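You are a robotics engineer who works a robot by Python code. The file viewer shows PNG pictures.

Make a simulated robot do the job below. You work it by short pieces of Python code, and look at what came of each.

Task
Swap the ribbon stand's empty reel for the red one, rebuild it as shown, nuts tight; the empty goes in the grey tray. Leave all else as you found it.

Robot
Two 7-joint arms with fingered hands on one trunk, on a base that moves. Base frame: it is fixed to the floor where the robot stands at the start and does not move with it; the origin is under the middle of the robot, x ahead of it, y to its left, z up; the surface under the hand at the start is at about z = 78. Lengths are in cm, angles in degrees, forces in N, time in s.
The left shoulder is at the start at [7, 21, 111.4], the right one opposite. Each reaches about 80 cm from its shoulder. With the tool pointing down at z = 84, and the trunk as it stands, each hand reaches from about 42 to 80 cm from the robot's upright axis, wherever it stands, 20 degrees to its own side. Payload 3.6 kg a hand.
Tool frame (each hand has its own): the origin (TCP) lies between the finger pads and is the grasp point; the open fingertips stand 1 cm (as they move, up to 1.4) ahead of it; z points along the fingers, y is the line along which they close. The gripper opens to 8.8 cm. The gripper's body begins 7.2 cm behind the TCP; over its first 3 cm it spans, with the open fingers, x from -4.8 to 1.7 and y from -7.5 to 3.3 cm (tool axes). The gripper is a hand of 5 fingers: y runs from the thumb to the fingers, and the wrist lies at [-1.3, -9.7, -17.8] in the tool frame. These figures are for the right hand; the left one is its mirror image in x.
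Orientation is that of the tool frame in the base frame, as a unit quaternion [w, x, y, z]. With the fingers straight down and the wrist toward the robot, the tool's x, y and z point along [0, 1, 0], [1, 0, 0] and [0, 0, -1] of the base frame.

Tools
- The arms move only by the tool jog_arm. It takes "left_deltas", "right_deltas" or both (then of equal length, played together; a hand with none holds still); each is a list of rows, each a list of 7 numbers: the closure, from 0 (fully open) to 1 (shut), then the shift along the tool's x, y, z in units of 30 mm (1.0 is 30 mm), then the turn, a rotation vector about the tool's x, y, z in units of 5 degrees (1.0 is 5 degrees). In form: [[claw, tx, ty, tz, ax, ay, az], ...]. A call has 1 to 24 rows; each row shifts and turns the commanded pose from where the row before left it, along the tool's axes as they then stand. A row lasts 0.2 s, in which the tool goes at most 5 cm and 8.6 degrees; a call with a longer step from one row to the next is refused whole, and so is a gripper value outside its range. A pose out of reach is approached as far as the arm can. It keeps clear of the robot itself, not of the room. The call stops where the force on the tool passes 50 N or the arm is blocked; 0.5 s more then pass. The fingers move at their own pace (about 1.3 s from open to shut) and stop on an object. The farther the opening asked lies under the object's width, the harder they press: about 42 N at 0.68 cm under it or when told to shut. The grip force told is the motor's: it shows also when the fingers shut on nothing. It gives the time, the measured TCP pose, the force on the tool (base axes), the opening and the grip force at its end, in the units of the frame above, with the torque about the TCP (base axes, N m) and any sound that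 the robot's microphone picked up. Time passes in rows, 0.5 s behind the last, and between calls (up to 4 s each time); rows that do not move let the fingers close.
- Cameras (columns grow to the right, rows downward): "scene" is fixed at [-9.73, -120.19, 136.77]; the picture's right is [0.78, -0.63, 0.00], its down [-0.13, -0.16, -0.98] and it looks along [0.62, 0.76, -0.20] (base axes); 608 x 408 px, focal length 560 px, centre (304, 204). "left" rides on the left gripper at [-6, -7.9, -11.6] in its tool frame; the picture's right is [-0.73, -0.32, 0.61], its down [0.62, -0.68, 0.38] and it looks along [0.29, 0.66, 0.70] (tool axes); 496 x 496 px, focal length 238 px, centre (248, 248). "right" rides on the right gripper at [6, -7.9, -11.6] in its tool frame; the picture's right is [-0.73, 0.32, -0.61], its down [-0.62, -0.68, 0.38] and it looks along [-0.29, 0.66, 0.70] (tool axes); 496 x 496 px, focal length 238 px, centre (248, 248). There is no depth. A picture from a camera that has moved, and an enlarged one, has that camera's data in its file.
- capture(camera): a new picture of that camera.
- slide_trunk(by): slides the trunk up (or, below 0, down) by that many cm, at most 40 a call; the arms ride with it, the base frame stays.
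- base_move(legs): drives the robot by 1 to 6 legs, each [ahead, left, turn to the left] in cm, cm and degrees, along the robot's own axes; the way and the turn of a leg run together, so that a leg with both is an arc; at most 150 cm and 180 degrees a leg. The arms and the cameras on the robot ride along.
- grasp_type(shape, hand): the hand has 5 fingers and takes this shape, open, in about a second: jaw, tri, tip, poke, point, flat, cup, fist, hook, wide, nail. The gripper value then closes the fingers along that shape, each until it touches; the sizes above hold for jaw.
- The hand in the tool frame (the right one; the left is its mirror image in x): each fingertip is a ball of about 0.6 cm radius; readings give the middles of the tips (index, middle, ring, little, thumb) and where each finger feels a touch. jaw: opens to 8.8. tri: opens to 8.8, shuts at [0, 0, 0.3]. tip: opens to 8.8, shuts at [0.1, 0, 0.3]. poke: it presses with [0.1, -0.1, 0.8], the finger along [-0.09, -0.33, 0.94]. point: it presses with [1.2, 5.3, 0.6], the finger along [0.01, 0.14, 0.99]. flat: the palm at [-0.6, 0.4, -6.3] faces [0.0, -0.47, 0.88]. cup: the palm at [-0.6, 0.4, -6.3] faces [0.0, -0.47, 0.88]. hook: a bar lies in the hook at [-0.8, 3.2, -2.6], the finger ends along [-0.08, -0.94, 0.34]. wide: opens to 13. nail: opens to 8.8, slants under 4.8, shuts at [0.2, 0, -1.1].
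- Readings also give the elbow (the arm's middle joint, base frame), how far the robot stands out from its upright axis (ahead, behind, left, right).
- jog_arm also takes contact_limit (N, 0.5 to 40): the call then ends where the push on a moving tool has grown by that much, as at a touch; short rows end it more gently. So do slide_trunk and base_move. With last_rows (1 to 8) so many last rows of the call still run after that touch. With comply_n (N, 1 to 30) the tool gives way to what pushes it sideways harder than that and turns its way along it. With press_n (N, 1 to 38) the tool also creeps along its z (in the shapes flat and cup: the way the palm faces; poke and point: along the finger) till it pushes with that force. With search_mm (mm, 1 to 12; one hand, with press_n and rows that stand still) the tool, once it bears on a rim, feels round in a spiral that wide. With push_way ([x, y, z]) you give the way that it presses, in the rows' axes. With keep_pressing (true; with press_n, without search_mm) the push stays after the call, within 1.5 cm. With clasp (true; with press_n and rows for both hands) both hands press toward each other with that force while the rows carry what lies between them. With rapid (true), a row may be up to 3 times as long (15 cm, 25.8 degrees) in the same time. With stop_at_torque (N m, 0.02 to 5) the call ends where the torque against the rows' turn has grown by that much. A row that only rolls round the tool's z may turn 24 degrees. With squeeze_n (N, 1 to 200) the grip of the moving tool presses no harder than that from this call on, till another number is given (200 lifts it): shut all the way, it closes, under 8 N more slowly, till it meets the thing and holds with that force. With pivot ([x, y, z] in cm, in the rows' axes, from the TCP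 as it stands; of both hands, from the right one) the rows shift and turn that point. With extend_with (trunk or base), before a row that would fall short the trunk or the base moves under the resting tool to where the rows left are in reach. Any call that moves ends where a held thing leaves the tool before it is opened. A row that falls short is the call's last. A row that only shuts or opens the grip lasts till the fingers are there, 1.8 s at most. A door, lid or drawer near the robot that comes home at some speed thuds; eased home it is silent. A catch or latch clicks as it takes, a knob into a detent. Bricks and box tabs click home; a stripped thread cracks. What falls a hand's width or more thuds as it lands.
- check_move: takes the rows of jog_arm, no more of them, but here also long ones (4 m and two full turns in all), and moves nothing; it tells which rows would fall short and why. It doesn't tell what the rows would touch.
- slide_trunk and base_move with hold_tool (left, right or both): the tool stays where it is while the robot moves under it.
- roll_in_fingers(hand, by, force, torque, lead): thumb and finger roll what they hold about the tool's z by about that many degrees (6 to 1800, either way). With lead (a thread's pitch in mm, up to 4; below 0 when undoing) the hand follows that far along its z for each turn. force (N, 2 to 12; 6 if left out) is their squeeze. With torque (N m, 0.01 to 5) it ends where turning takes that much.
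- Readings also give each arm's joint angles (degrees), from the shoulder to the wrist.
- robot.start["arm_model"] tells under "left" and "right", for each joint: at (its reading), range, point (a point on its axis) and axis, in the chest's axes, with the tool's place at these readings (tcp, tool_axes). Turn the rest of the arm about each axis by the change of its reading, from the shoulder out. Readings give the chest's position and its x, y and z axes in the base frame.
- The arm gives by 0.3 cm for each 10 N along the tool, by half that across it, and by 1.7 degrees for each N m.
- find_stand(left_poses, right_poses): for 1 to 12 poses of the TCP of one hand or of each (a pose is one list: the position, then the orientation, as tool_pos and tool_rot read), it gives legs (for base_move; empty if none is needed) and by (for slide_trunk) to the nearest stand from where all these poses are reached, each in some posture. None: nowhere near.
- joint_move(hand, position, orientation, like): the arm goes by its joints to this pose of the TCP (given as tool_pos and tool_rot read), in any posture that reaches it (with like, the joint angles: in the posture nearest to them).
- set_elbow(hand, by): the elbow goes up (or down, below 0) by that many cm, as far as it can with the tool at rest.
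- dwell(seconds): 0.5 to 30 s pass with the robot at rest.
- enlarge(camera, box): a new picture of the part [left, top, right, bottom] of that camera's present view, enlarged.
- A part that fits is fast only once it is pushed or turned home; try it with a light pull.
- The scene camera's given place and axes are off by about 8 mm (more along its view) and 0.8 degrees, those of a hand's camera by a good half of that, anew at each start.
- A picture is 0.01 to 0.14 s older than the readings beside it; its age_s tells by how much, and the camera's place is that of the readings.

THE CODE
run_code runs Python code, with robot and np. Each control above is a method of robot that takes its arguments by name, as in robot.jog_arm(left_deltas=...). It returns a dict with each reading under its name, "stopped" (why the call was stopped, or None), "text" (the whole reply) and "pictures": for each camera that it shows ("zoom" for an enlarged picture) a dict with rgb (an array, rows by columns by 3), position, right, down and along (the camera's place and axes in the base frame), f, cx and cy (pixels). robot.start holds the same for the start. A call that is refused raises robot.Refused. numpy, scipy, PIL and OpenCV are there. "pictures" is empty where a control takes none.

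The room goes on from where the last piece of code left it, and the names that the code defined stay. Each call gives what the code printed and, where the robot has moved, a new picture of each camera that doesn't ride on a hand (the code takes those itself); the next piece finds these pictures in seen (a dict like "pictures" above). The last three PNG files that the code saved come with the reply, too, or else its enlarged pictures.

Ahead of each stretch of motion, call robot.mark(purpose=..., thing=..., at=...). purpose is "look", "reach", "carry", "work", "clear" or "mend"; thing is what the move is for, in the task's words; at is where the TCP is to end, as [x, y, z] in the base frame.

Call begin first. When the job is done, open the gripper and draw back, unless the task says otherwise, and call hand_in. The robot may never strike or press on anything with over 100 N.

Request:
begin()

```text
The code runs in /workdir/runs/start0.
t: 0.0
left_tool_pos: [57.28, 0.52, 106.36]
left_tool_rot: [-0.001, 0.706, 0.708, 0.0]
left_wrist_force: [0.3, -0.6, -0.8]
left_ft_torque: [0.0, -0.01, 0.0]
left_grip_width: 8.77
left_finger_force: 0.1
left_shape: jaw
left_fingertips: [[-0.51, 4.9, 0.23], [0.88, 4.94, 0.29], [2.27, 4.96, 0.0], [3.63, 4.78, -1.57], [0.03, -5.06, 0.12]]
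left_joint angles: [110.7, 19.4, -94.0, 90.3, 74.3, -80.9, 72.8]
left_elbow: [34.89, 28.53, 121.8]
right_tool_pos: [43.83, -33.52, 99.46]
right_tool_rot: [-0.002, 0.707, 0.707, 0.0]
right_wrist_force: [1.0, 0.2, -1.2]
right_ft_torque: [0.01, -0.01, -0.01]
right_grip_width: 8.78
right_finger_force: 0.0
right_shape: jaw
right_fingertips: [[0.53, 4.93, 0.16], [-0.9, 4.94, 0.27], [-2.31, 5.03, -0.06], [-3.59, 4.76, -1.56], [-0.02, -4.98, 0.06]]
right_joint angles: [29.3, 83.7, -14.0, 129.6, -109.1, 77.5, -138.0]
right_elbow: [11.26, -51.33, 109.32]
trunk travel left (down, up): [-65.0, 29.0]
robot x, y, heading: [-0.02, -0.21, -0.1]
stands out: [63.6, 26.7, 34.5, 58.6]
chest position: [0.17, -0.11, 111.53]
chest axes: [[1.0, 0.0, -0.0026], [0.0, 1.0, 0.0013], [0.0026, -0.0013, 1.0]]
at 0 s; pictures: scene
```

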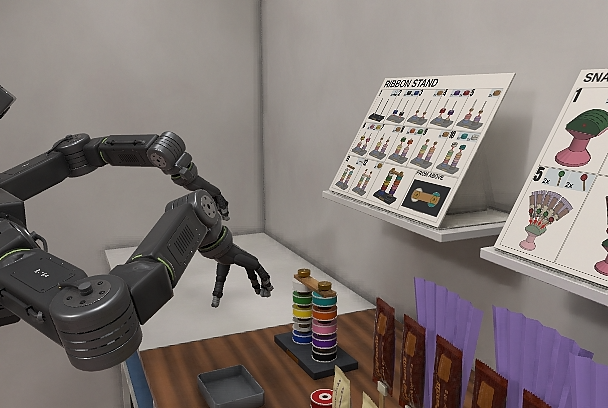

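```python
from PIL import Image
import json
def save(p,name):
    Image.fromarray(np.asarray(p['rgb']).astype(np.uint8)).save(name)
def cam(p): return {k:(np.round(v,3).tolist() if k!='rgb' else None) for k,v in p.items()}
print(robot.start.keys())
print(robot.start['arm_model'])
r=robot.enlarge(camera='scene',box=[320,60,520,240]); print(r['pictures'].keys()); save(r['pictures']['zoom'],'a.png')
r=robot.capture(camera='left'); save(r['pictures']['left'],'l.png'); print(cam(r['pictures']['left']))
r=robot.capture(camera='right'); save(r['pictures']['right'],'r.png'); print(cam(r['pictures']['right']))
```

```text
dict_keys(['stopped', 'text', 't', 'left_tool_pos', 'left_tool_rot', 'left_wrist_force', 'left_ft_torque', 'left_grip_width', 'left_finger_force', 'left_shape', 'left_fingertips', 'left_joint angles', 'left_elbow', 'right_tool_pos', 'right_tool_rot', 'right_wrist_force', 'right_ft_torque', 'right_grip_width', 'right_finger_force', 'right_shape', 'right_fingertips', 'right_joint angles', 'right_elbow', 'trunk travel left (down, up)', 'robot x, y, heading', 'stands out', 'chest position', 'chest axes', 'pictures', 'arm_model'])
{'left': {'at': [110.71, 19.36, -93.97, 90.29, 74.32, -80.92, 72.78], 'range': [[-66.0, 170.0], [-23.0, 147.0], [-147.0, 147.0], [2.0, 144.0], [-164.0, 164.0], [-81.0, 81.0], [-172.0, 172.0]], 'point': [[6.72, 14.38, 0.01], [6.72, 21.17, 0.01], [14.83, 24.22, 3.09], [34.73, 28.61, 10.46], [40.37, 20.78, 11.92], [46.89, 2.11, 12.96], [50.22, 2.11, 8.58]], 'axis': [[0.0, -1.0, 0.0013], [-0.3561, 0.0012, 0.9344], [-0.8816, -0.3319, -0.3355], [0.3338, 0.0642, -0.9405], [-0.3292, 0.9428, -0.0525], [-0.7602, -0.2976, -0.5775], [-0.605, 0.0004, 0.7962]], 'slides': [False, False, False, False, False, False, False], 'tcp': [56.65, 0.84, -4.78], 'tool_axes':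 [[-0.0011, 1.0, -0.0013], [1.0, 0.0011, 0.004], [0.004, -0.0013, -1.0]]}, 'right': {'at': [29.33, 83.73, -14.03, 129.61, -109.07, 77.55, -137.96], 'range': [[-66.0, 170.0], [-23.0, 147.0], [-147.0, 147.0], [2.0, 144.0], [-164.0, 164.0], [-81.0, 81.0], [-172.0, 172.0]], 'point': [[6.71, -14.09, 0.05], [6.71, -20.89, 0.06], [7.21, -30.04, -0.81], [11.17, -51.31, -2.04], [19.67, -47.39, 0.72], [33.69, -34.43, 5.99], [37.02, -34.43, 1.61]], 'axis': [[0.0, -1.0, 0.0013], [-0.8705, -0.0006, -0.4921], [0.0538, -0.9941, -0.0939], [-0.2636, -0.1048, 0.9589], [0.7078, 0.6544, 0.2661], [-0.5334, 0.742, -0.4062], [0.605, -0.0011, -0.7963]], 'slides': [False, False, False, False, False, False, False], 'tcp': [43.45, -33.19, -11.75], 'tool_axes': [[-0.0002, 1.0, -0.0015], [1.0, 0.0002, 0.0039], [0.0039, -0.0015, -1.0]]}}
dict_keys(['zoom'])
{'position': [49.36, -5.51, 117.91], 'right': [-0.321, -0.726, -0.608], 'down': [-0.682, 0.622, -0.383], 'along': [0.657, 0.292, -0.696], 'f': 237.8, 'cx': 248.0, 'cy': 248.0, 'age_s': 0.094, 'rgb': None}
{'position': [36.05, -27.44, 111.03], 'right': [0.324, -0.727, 0.605], 'down': [-0.681, -0.623, -0.384], 'along': [0.656, -0.288, -0.697], 'f': 237.8, 'cx': 248.0, 'cy': 248.0, 'age_s': 0.093, 'rgb': None}
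at 0 s; pictures: a.png, l.png, r.png
```

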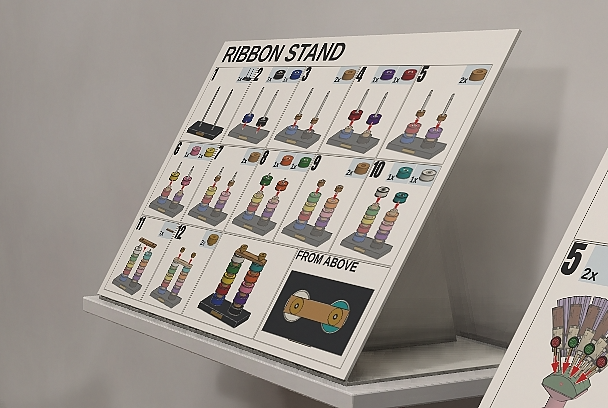

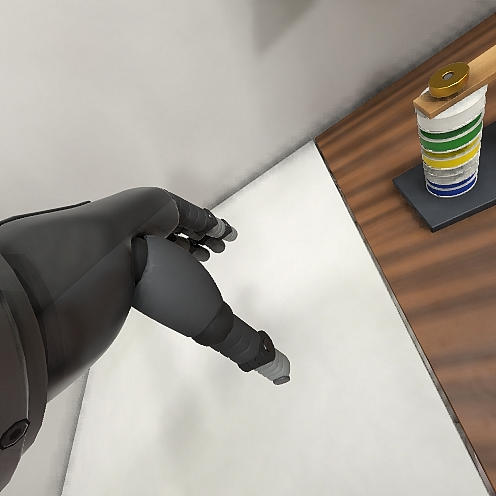

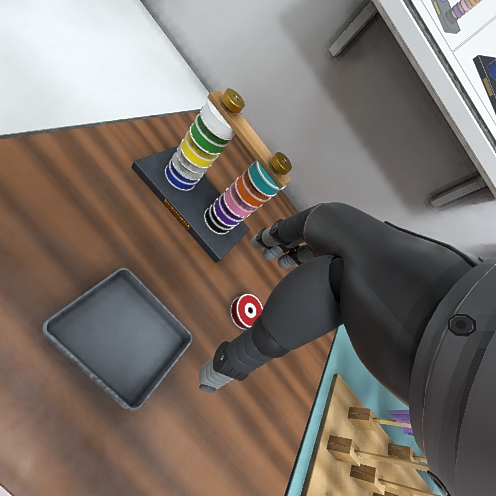

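```python
def zoom(c,box,name,scale=1):
    r=robot.enlarge(camera=c,box=box); p=r['pictures']['zoom']
    im=Image.fromarray(np.asarray(p['rgb']).astype(np.uint8))
    if scale!=1: im=im.resize((int(im.width*scale),int(im.height*scale)),Image.LANCZOS)
    im.save(name); return p
p=zoom('scene',[360,85,460,152],'a.png',2)
print(cam(p), p['rgb'].shape)
p=zoom('scene',[420,85,520,152],'b.png',2)
p=zoom('scene',[335,120,435,187],'c.png',2)
```

```text
{'position': [-9.73, -120.19, 136.77], 'right': [0.776, -0.631, 0.0], 'down': [-0.127, -0.156, -0.979], 'along': [0.618, 0.76, -0.202], 'f': 3407.8, 'cx': -340.5, 'cy': 723.8, 'age_s': 0.087, 'rgb': None} (408, 608, 3)
at 0 s; pictures: a.png, b.png, c.png
```

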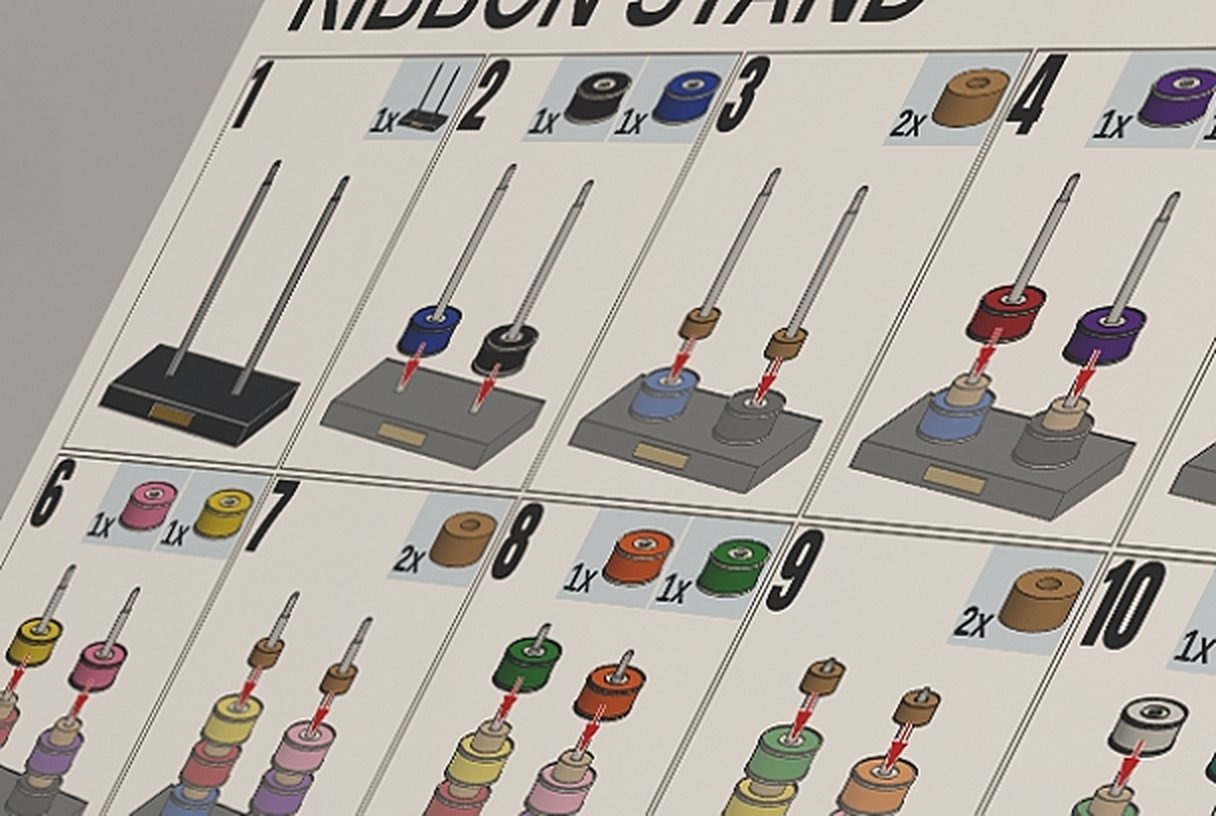

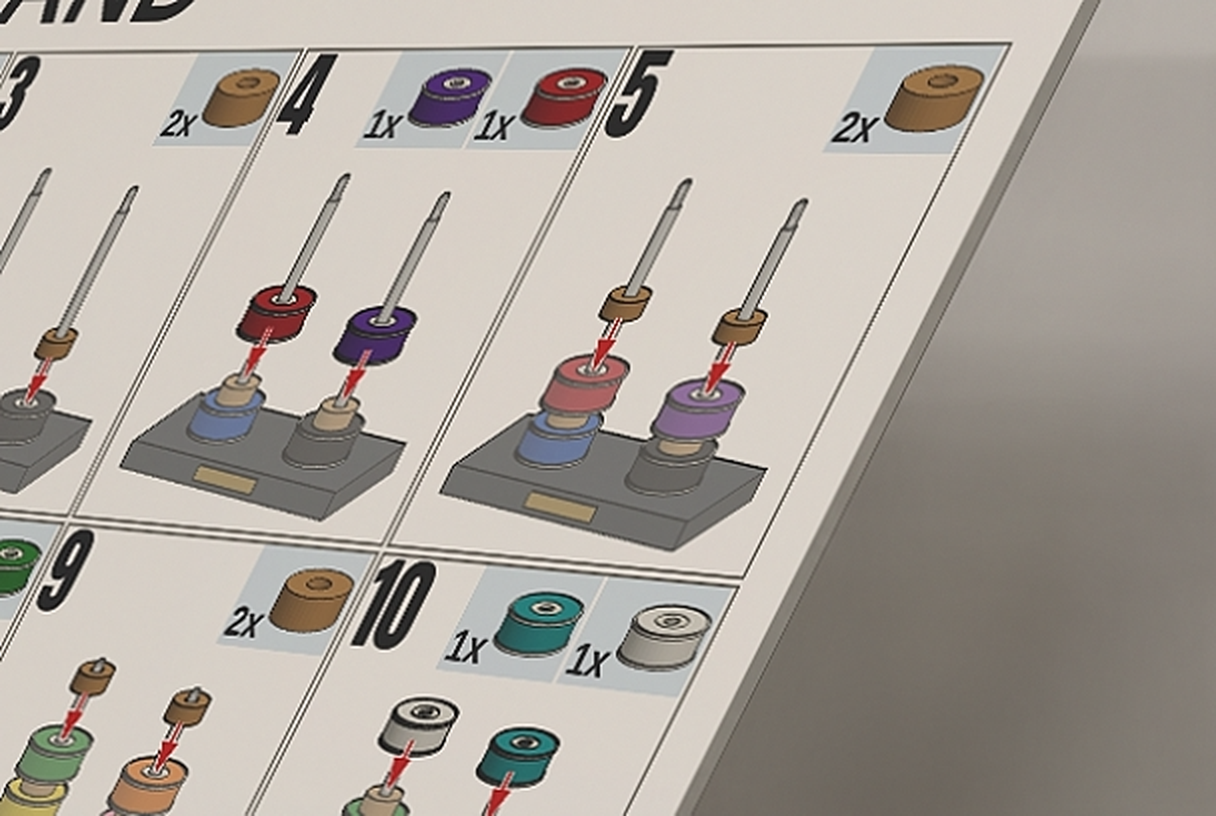

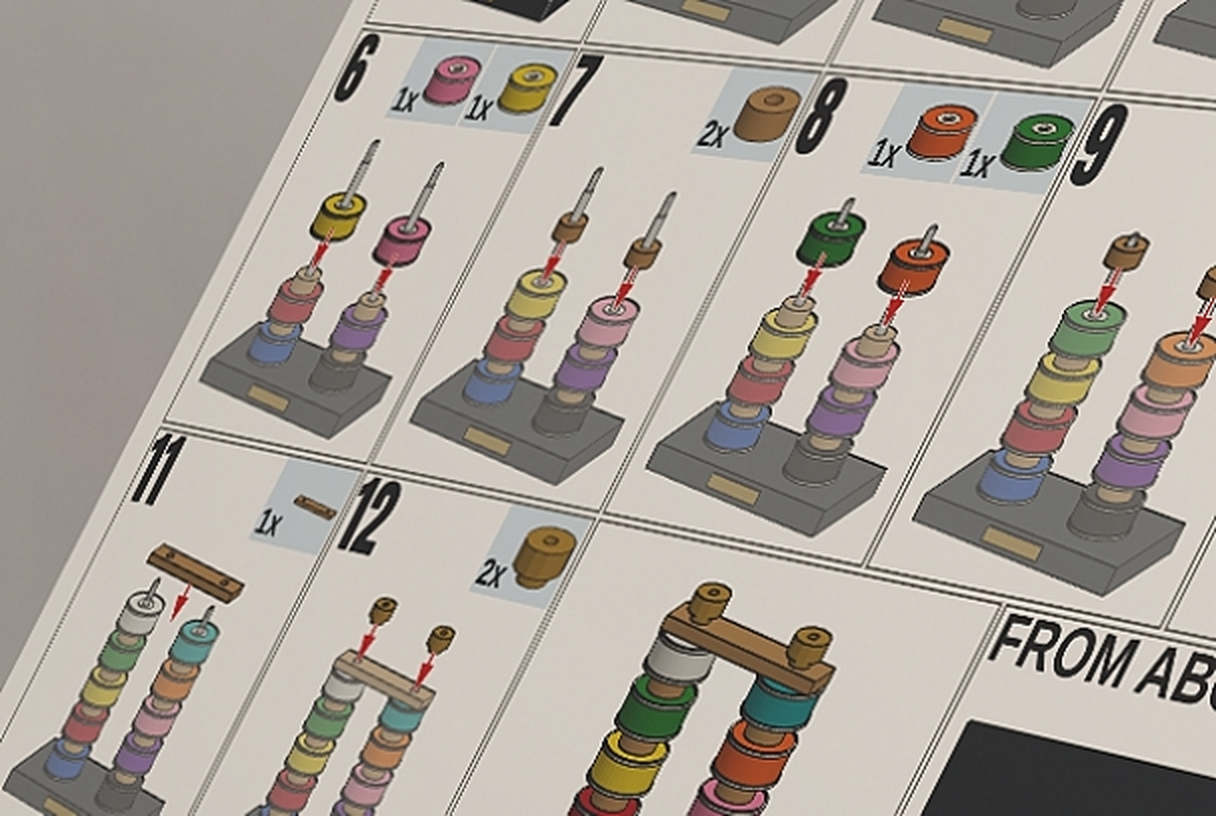

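```python
p=zoom('scene',[400,120,500,187],'a.png',2)
p=zoom('scene',[325,150,425,217],'b.png',2)
p=zoom('scene',[380,155,480,222],'c.png',2)
```

```text
at 0 s; pictures: a.png, b.png, c.png
```

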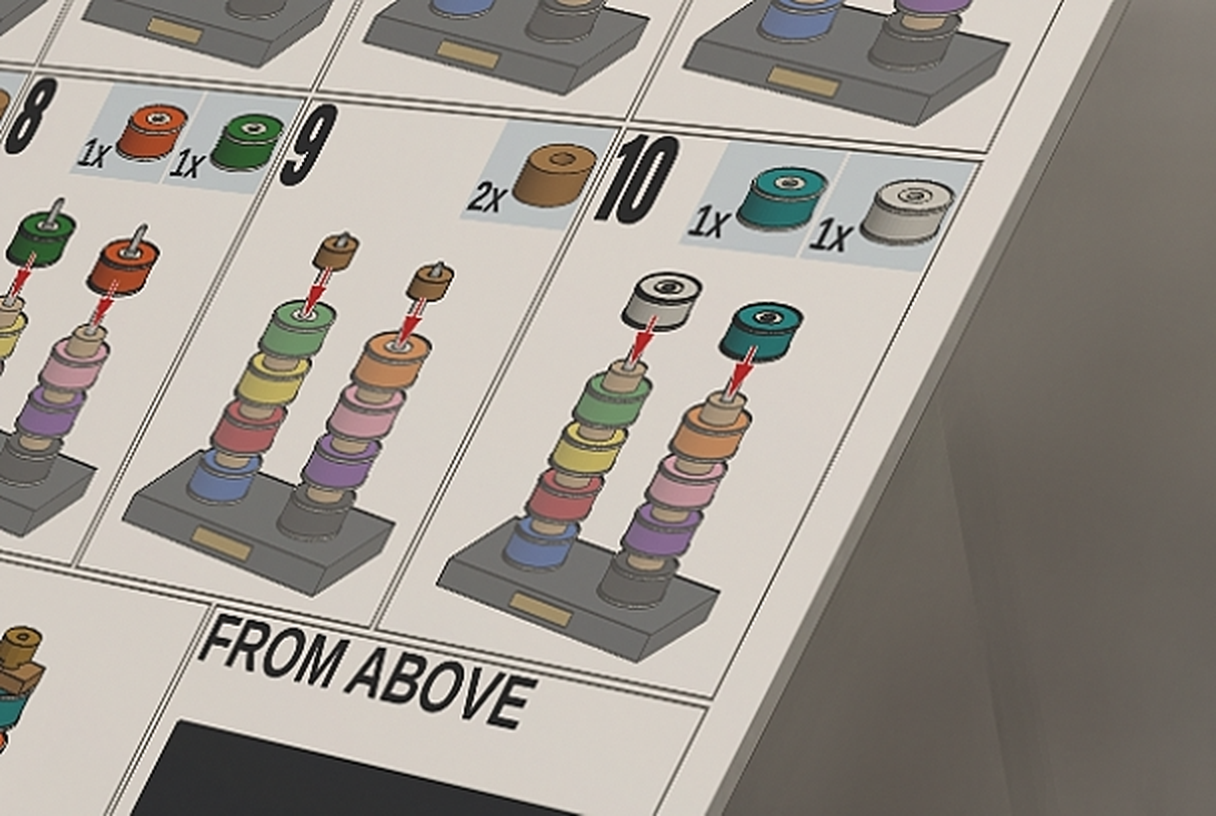

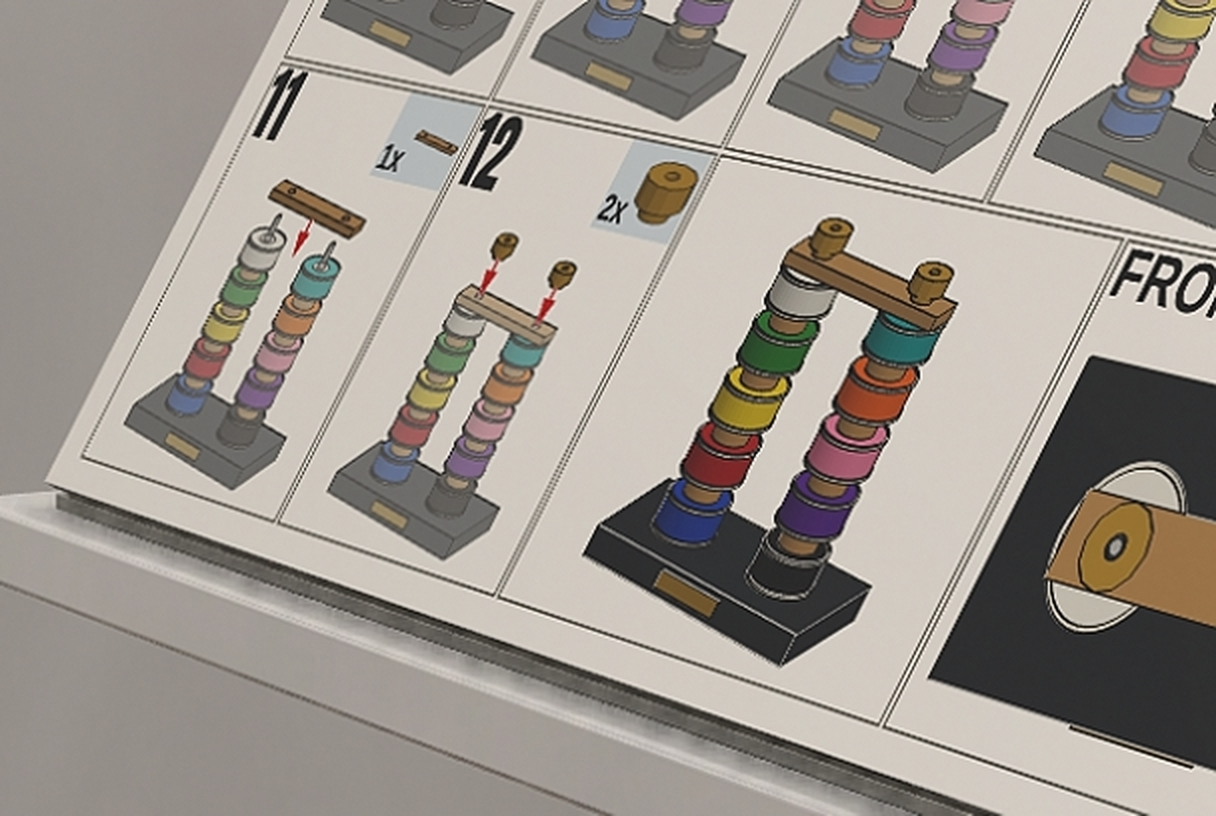

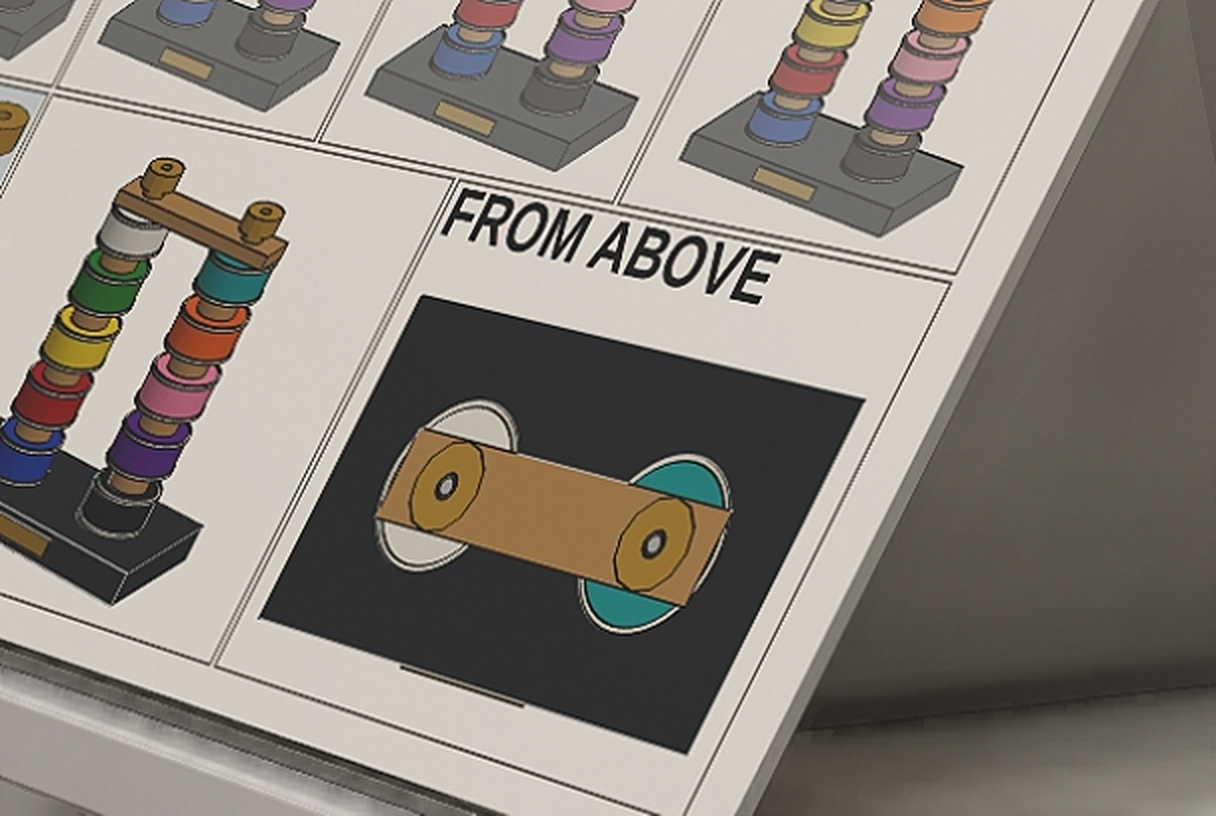

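```python
p=zoom('scene',[235,260,405,385],'a.png',2)
p=zoom('right',[120,75,310,265],'b.png',2)
p=zoom('left',[346,50,496,240],'c.png',2)
```

```text
at 0 s; pictures: a.png, b.png, c.png
```

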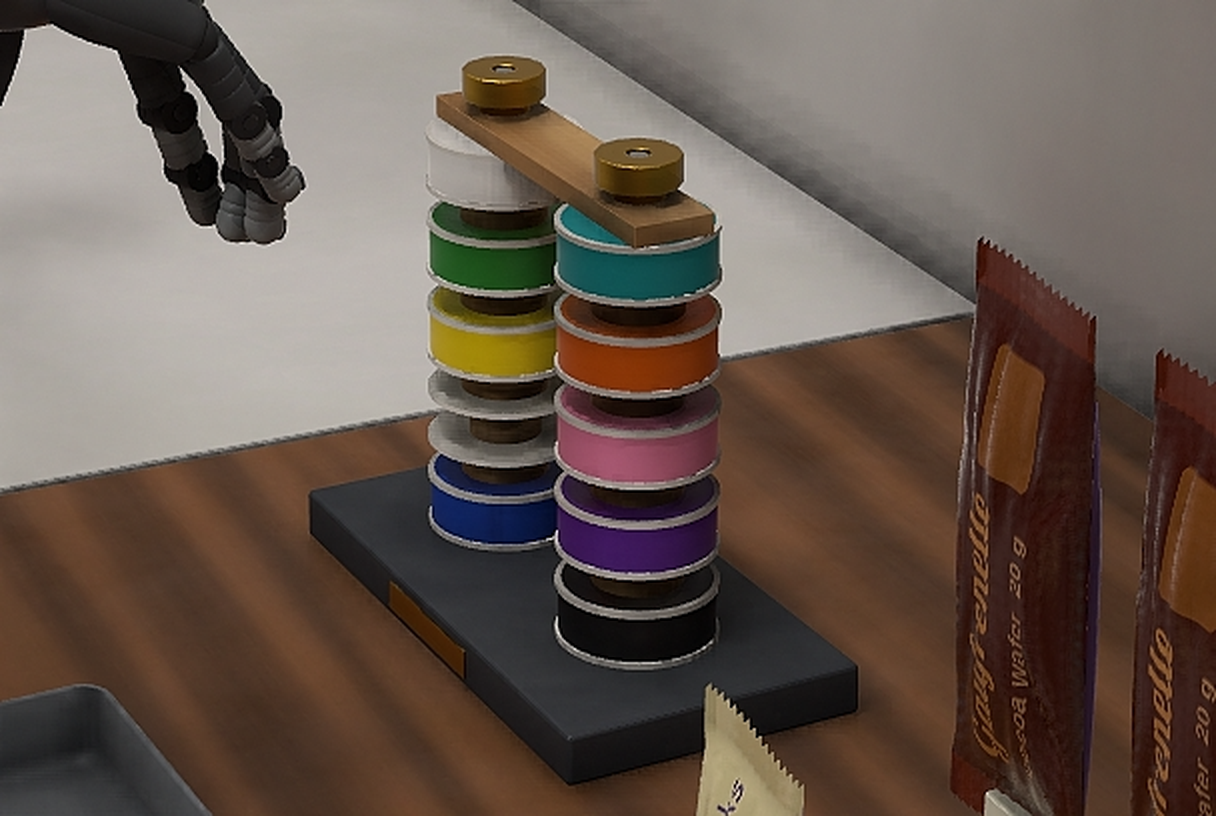

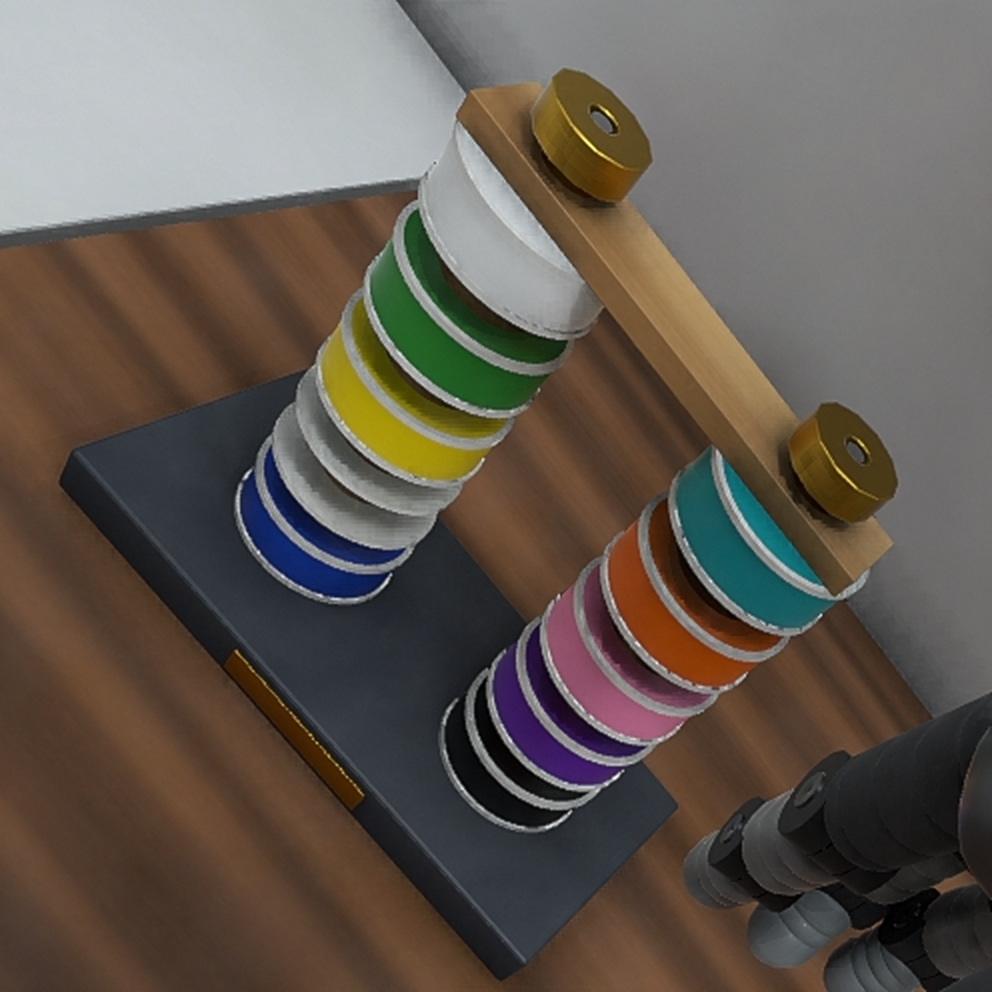

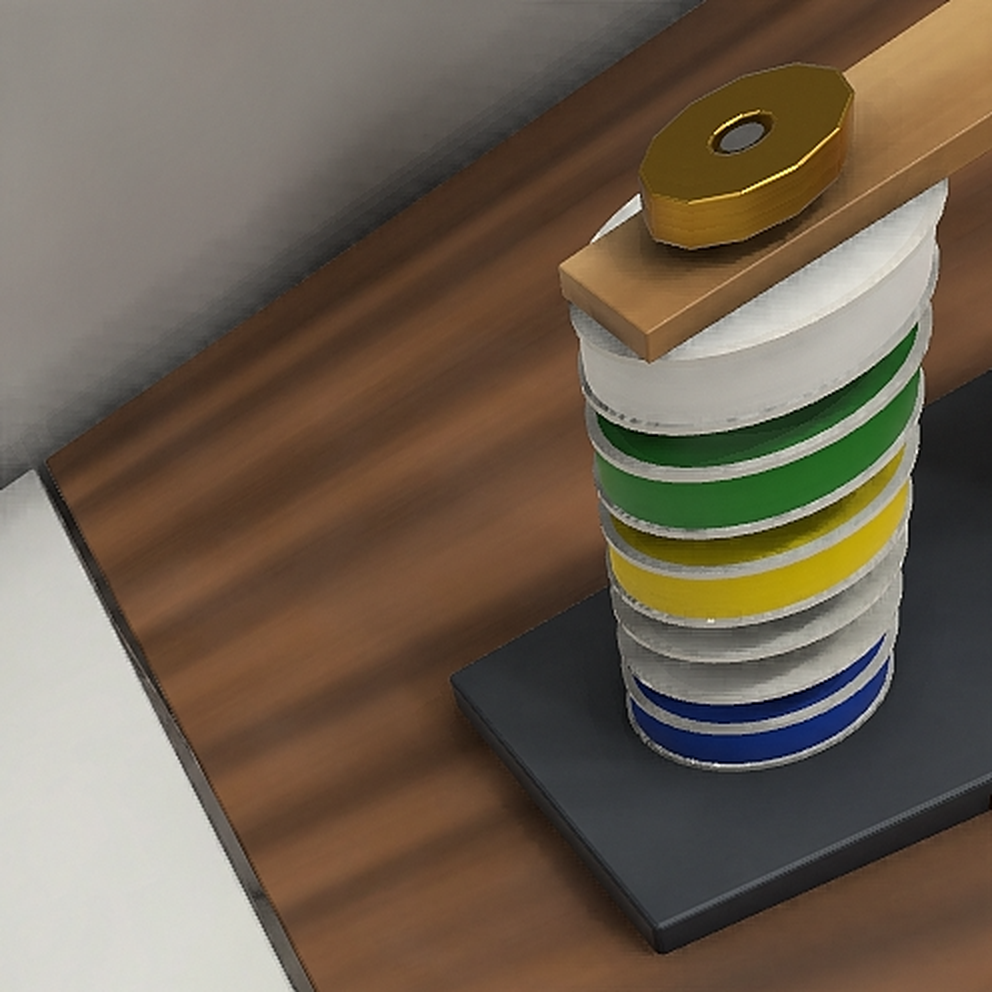

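```python
import cv2
from scipy.spatial.transform import Rotation as Rot
from scipy.optimize import least_squares
np.set_printoptions(precision=2,suppress=True,linewidth=160)
def ray(p,u,v):
    d=np.array(p['along'])+np.array(p['right'])*(u-p['cx'])/p['f']+np.array(p['down'])*(v-p['cy'])/p['f']
    return np.array(p['position'],float),d/np.linalg.norm(d)
def proj(p,X):
    X=np.asarray(X,float)-np.array(p['position'])
    z=X@np.array(p['along'])
    return np.stack([p['cx']+p['f']*(X@np.array(p['right']))/z,p['cy']+p['f']*(X@np.array(p['down']))/z],-1)
def tri(rays):
    A=np.zeros((3,3));b=np.zeros(3)
    for o,d in rays:
        M=np.eye(3)-np.outer(d,d);A+=M;b+=M@o
    X=np.linalg.solve(A,b)
    return X,np.array([np.linalg.norm(np.cross(X-o,d)) for o,d in rays])
def onz(p,u,v,z):
    o,d=ray(p,u,v); return o+d*(z-o[2])/d[2]
S0=zoom('scene',[235,260,405,385],'a.png',2)
R0=zoom('right',[120,75,310,265],'b.png',2)
L0=zoom('left',[346,50,496,240],'c.png',2)
for p in (S0,R0,L0): print(cam(p),p['rgb'].shape)
def T(*a): return tri([ray(p,u/2,v/2) for p,u,v in a])
print('nutL',T((S0,505,67),(R0,603,119),(L0,741,133)))
print('nutL',T((R0,603,119),(L0,741,133)))
print('nutR',T((S0,639,152),(R0,857,449)))
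print('base FL',T((S0,310,494),(R0,75,449),(L0,660,925)))
print('base FR',T((S0,570,739),(R0,520,964)))
print('base BR',T((S0,857,664),(R0,677,806)))
print('base FL bottom',T((S0,310,530),(R0,60,484),(L0,662,953)))
print('bar FL',T((S0,437,96),(R0,471,90),(L0,648,331)))
print('bar FR',T((S0,636,229),(R0,855,581)))
print('bar BR',T((S0,713,215),(R0,892,544)))
zoom('right',[210,270,290,350],'a.png',2)
zoom('scene',[180,340,350,408],'b.png',2)
zoom('right',[30,250,210,430],'c.png',2)
```

```text
{'position': [-9.73, -120.19, 136.77], 'right': [0.776, -0.631, 0.0], 'down': [-0.127, -0.156, -0.979], 'along': [0.618, 0.76, -0.202], 'f': 1829.4, 'cx': 251.8, 'cy': -182.8, 'age_s': 0.087, 'rgb': None} (408, 608, 3)
{'position': [36.05, -27.44, 111.03], 'right': [0.324, -0.727, 0.605], 'down': [-0.681, -0.623, -0.384], 'along': [0.656, -0.288, -0.697], 'f': 620.7, 'cx': 334.1, 'cy': 451.6, 'age_s': 0.093, 'rgb': None} (496, 496, 3)
{'position': [49.36, -5.51, 117.91], 'right': [-0.321, -0.726, -0.608], 'down': [-0.682, 0.622, -0.383], 'along': [0.657, 0.292, -0.696], 'f': 620.7, 'cx': -151.4, 'cy': 516.9, 'age_s': 0.094, 'rgb': None} (496, 496, 3)
nutL (array([ 69.57, -23.19,  95.76]), array([0.65, 0.27, 0.67]))
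nutL (array([ 69.55, -23.13,  96.18]), array([0.38, 0.38]))
nutR (array([ 67.16, -33.03,  95.53]), array([0.33, 0.33]))
base FL (array([ 65.46, -16.58,  77.92]), array([0.38, 0.4 , 0.53]))
base FR (array([ 60.62, -37.17,  77.86]), array([0.02, 0.02]))
base BR (array([ 71.32, -39.54,  78.04]), array([0.12, 0.12]))
base FL bottom (array([ 65.41, -16.54,  76.34]), array([0.26, 0.34, 0.47]))
bar FL (array([ 68.66, -20.42,  94.15]), array([0.66, 0.31, 0.67]))
bar FR (array([ 65.13, -35.25,  93.96]), array([0.33, 0.33]))
bar BR (array([ 67.97, -35.84,  93.95]), array([0.34, 0.34]))
at 0 s; pictures: a.png, b.png, c.png
```

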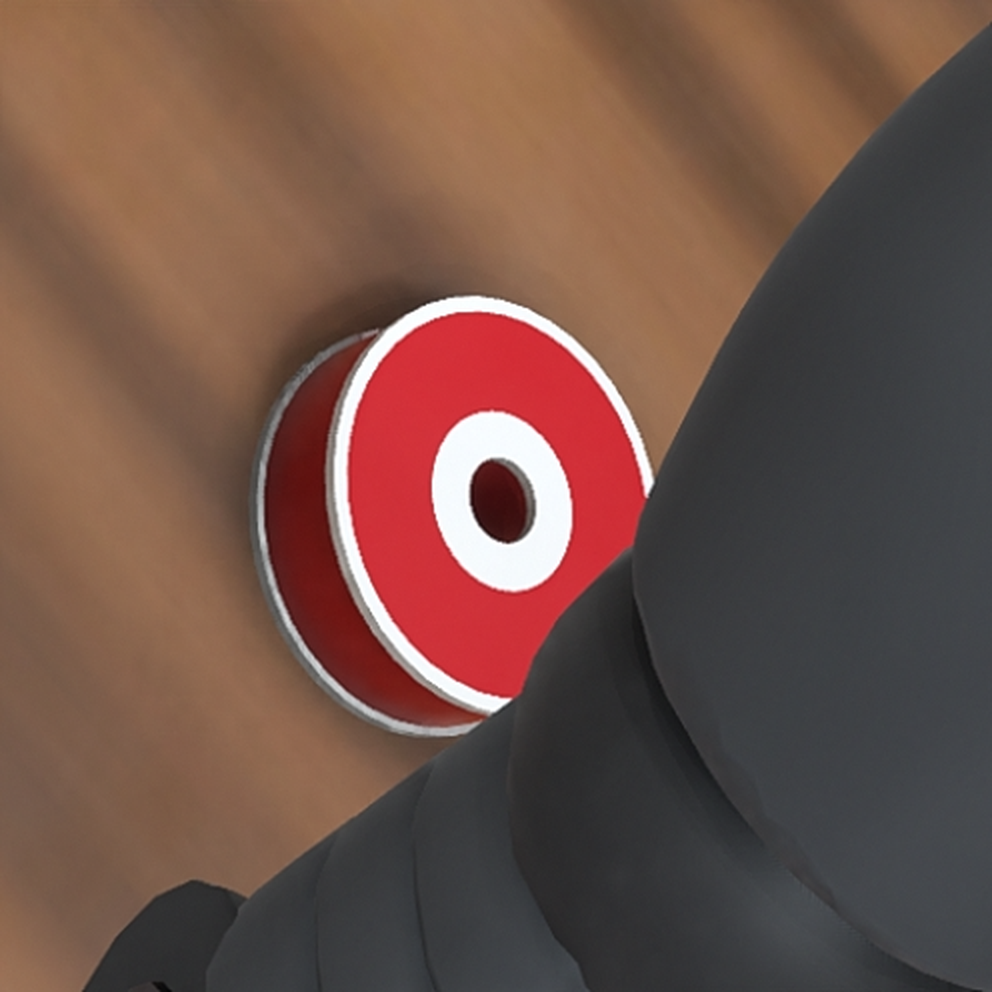

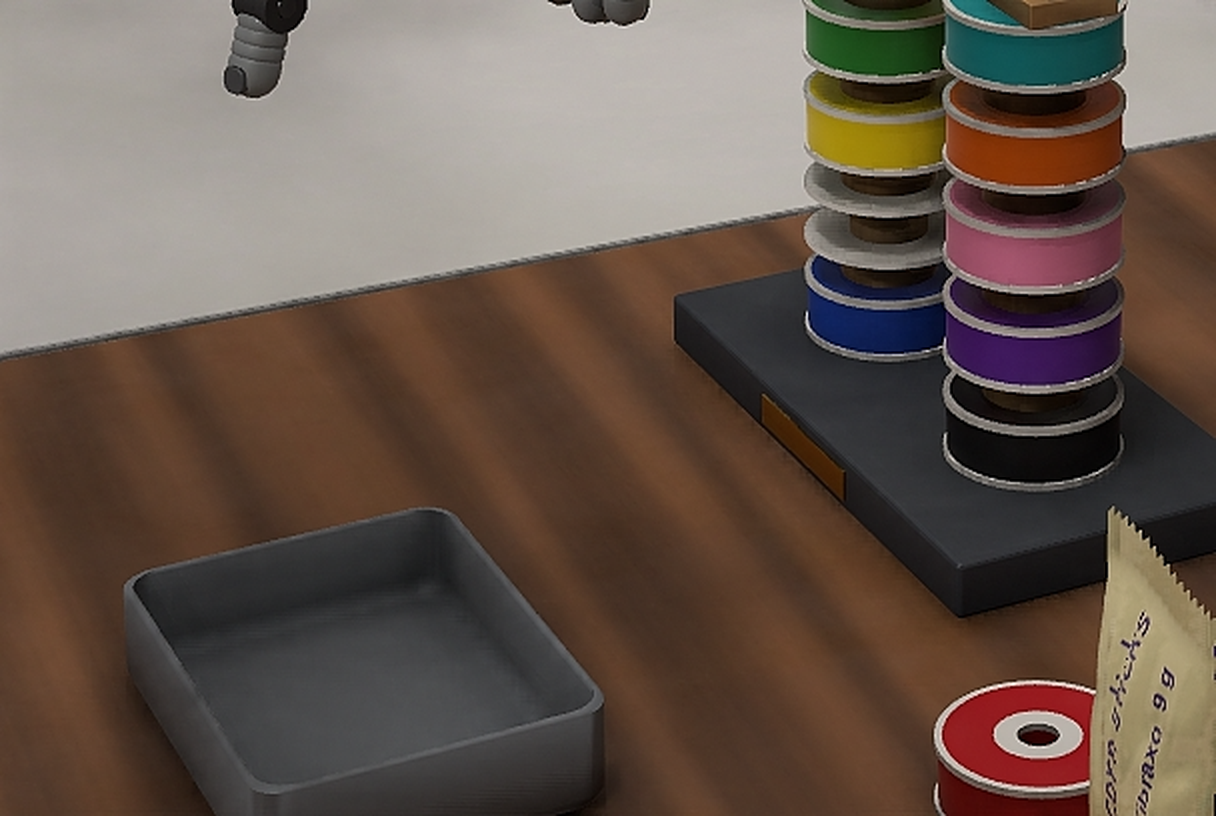

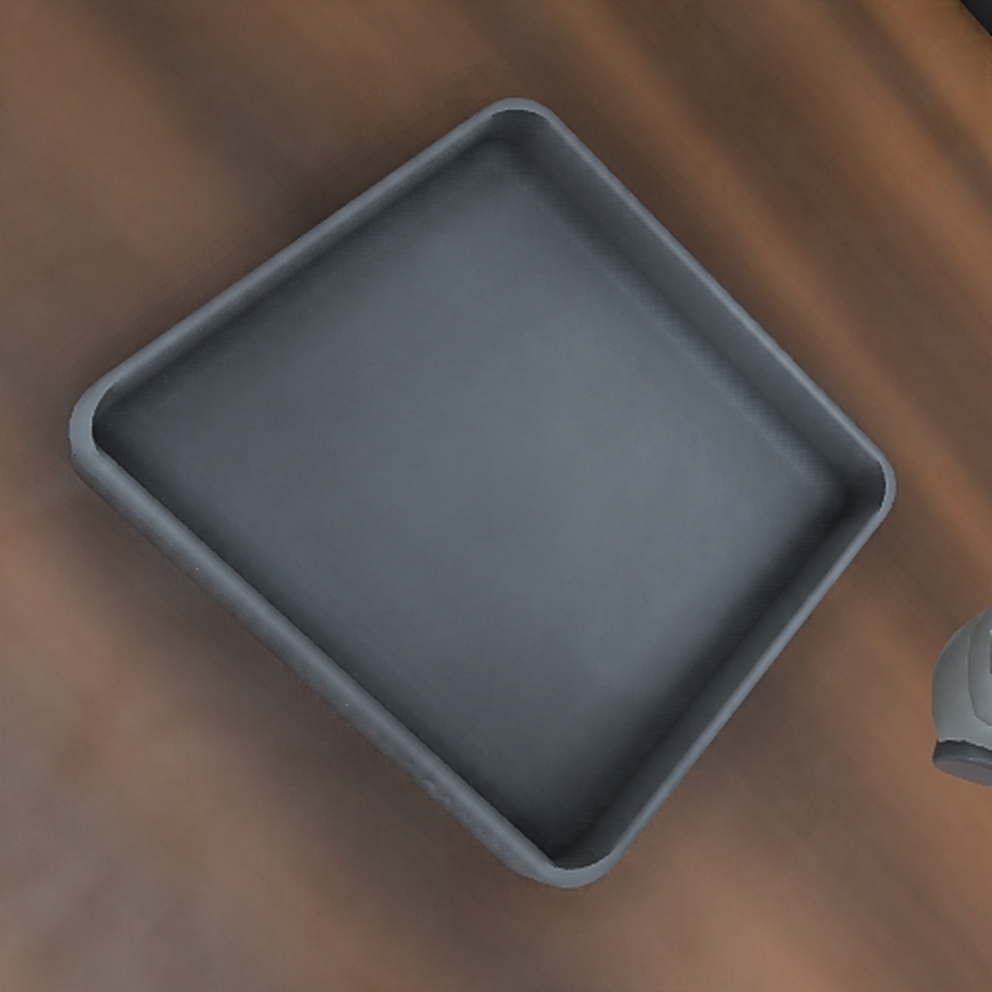

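```python
R1=zoom('right',[210,270,290,350],'a.png',2)
S1=zoom('scene',[180,340,350,408],'b.png',2)
R2=zoom('right',[30,250,210,430],'c.png',2)
print('red',T((R1,502,500),(S1,1039,734)))
print('tray far left',T((R2,520,100),(S1,440,509)))
print('tray far right',T((R2,892,487),(S1,601,700)))
print('tray near left',T((R2,75,425),(S1,129,582)))
print('tray near right',T((R2,570,880),(S1,262,793)))
S2=zoom('scene',[300,170,608,376],'a.png',2)
R3=zoom('right',[280,0,496,216],'b.png',2)
R4=zoom('right',[266,266,496,496],'c.png',2)
```

```text
red (array([ 55.78, -46.27,  78.46]), array([0.06, 0.06]))
tray far left (array([ 49.36, -26.31,  78.97]), array([0.1, 0.1]))
tray far right (array([ 46.44, -38.79,  79.42]), array([0.1, 0.1]))
tray near left (array([ 39.85, -24.45,  79.1 ]), array([0.22, 0.22]))
tray near right (array([ 37.13, -36.68,  79.25]), array([0.15, 0.15]))
at 0 s; pictures: a.png, b.png, c.png
```

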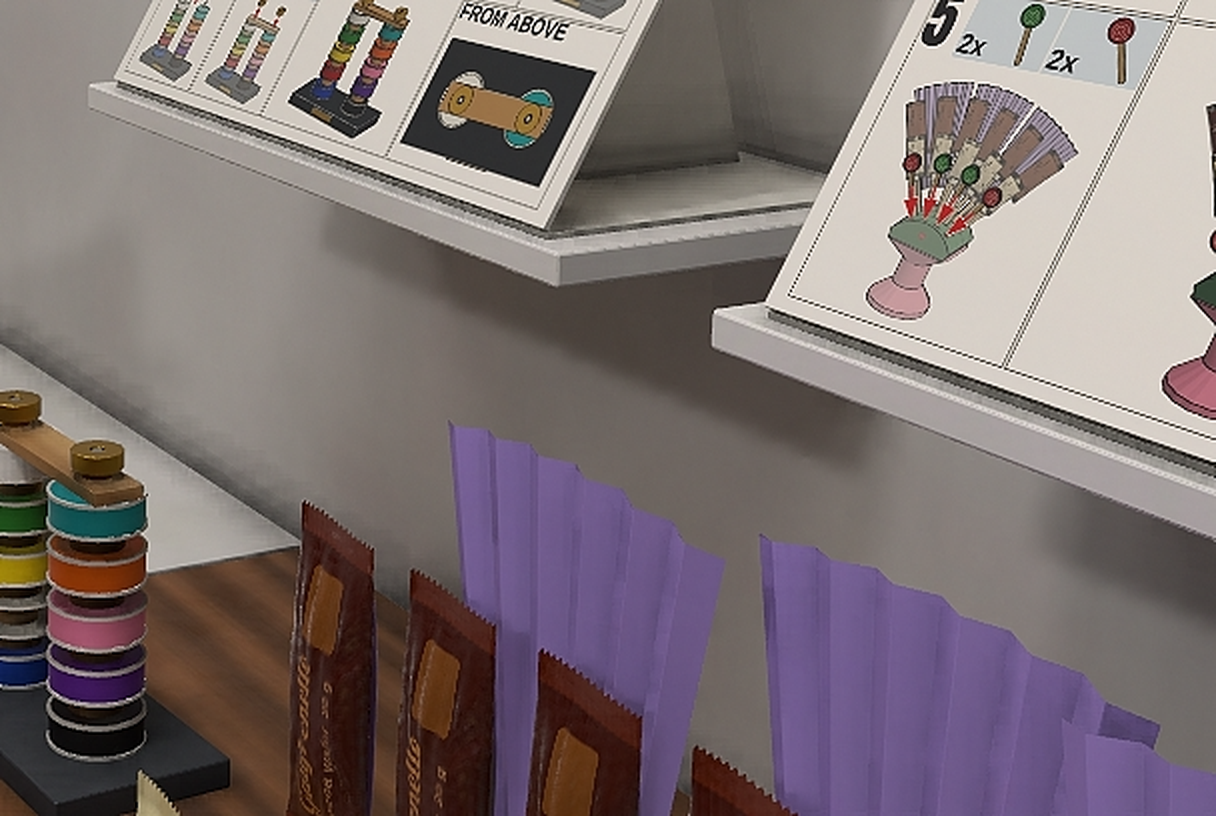

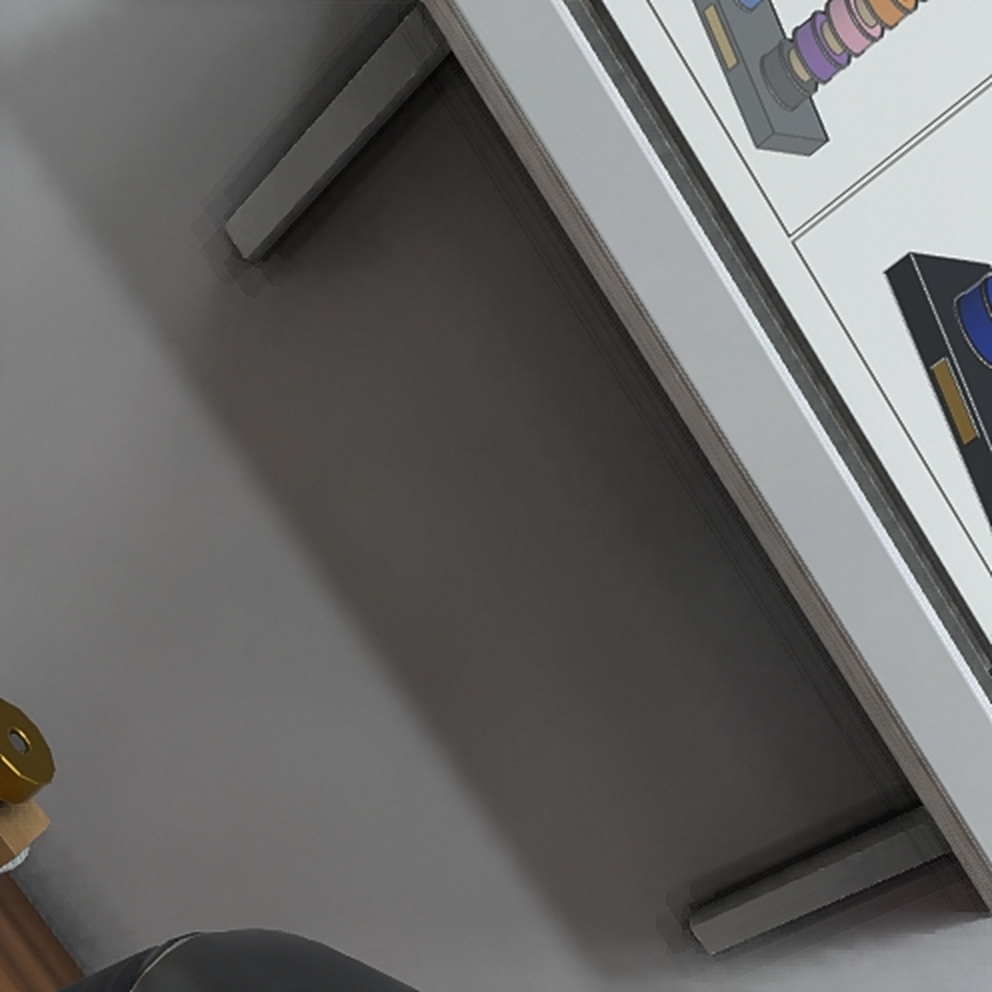

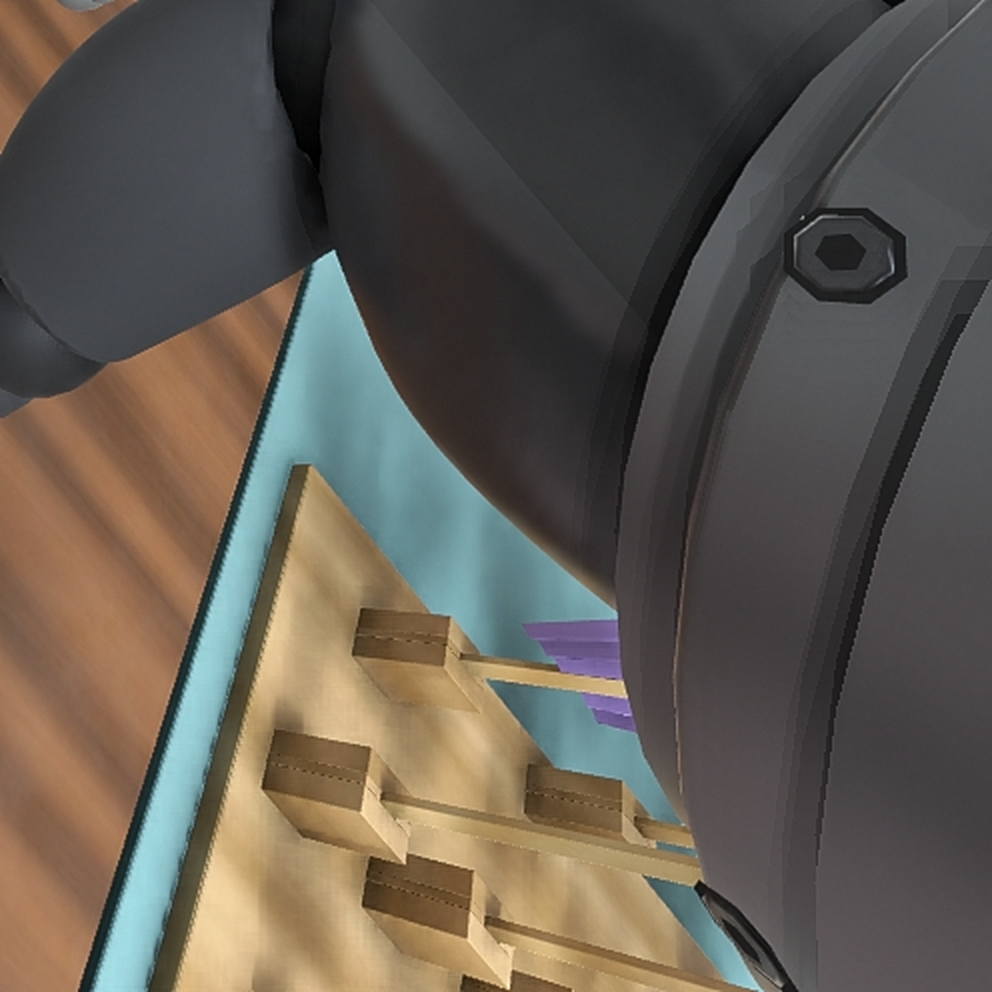

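```python
S3=zoom('scene',[325,150,425,217],'a.png',2)
X,e=T((S3,499,595),(R3,792,238)); print('sheet bottom div',X,e)
X2,e=T((S3,585,551),(R3,886,271)); print('pic base corner',X2,e)
z=X[2]-2
print('shelf front top corners',[onz(S2,u/2,v/2,zz) for zz in (z,z-1) for u,v in [(89,84),(558,257),(713,309)]])
Rf=robot.capture(camera='right')['pictures']['right']; Lf=robot.capture(camera='left')['pictures']['left']; Sf=robot.capture(camera='scene')['pictures']['scene']
zt=76.4
print('table left edge',[onz(Rf,u,v,zt) for u,v in [(0,137),(200,111)]],[onz(Lf,u,v,zt) for u,v in [(315,140),(496,494)]])
print('back edge',[onz(Lf,u,v,zt) for u,v in [(315,140),(496,15),(215,208)]])
print('right edge',[onz(Rf,u,v,zt) for u,v in [(338,325),(285,495)]])
print('front edge',[onz(Sf,u,v,zt) for u,v in [(138,352),(153,407),(105,250)]])
print('board',[onz(R4,u/2,v/2,zt+1) for u,v in [(310,466),(180,990)]])
print('shelf front top edge via right', [onz(R3,u/2,v/2,z) for u,v in [(548,0),(990,700)]])
zoom('scene',[190,180,290,320],'a.png',2)
zoom('right',[180,190,400,410],'b.png',2)
```

```text
sheet bottom div [ 74.26 -37.74 114.2 ] [0.42 0.42]
pic base corner [ 74.28 -39.76 115.25] [0.39 0.39]
shelf front top corners [array([ 79.06, -18.27, 112.2 ]), array([ 67.3 , -62.85, 112.2 ]), array([ 65.46, -71.81, 112.2 ]), array([ 82.67, -14.13, 111.2 ]), array([ 70.43, -60.52, 111.2 ]), array([ 68.52, -69.84, 111.2 ])]
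table left edge [array([55.25, -4.48, 76.4 ]), array([ 93.02, -14.81,  76.4 ])] [array([101.85, -17.24,  76.4 ]), array([40.11, -1.23, 76.4 ])]
back edge [array([101.85, -17.24,  76.4 ]), array([ 92.46, -52.34,  76.4 ]), array([111.29,  16.32,  76.4 ])]
right edge [array([ 68.68, -72.12,  76.4 ]), array([ 36.03, -63.65,  76.4 ])]
front edge [array([36.8 , -1.48, 76.4 ]), array([ 29.66, -25.48,  76.4 ]), array([61.38, 87.54, 76.4 ])]
board [array([ 56.95, -72.1 ,  77.4 ]), array([ 37.07, -67.25,  77.4 ])]
shelf front top edge via right [array([ 56.85, -28.77, 112.2 ]), array([ 53.09, -38.12, 112.2 ])]
at 0 s; pictures: a.png, b.png
```

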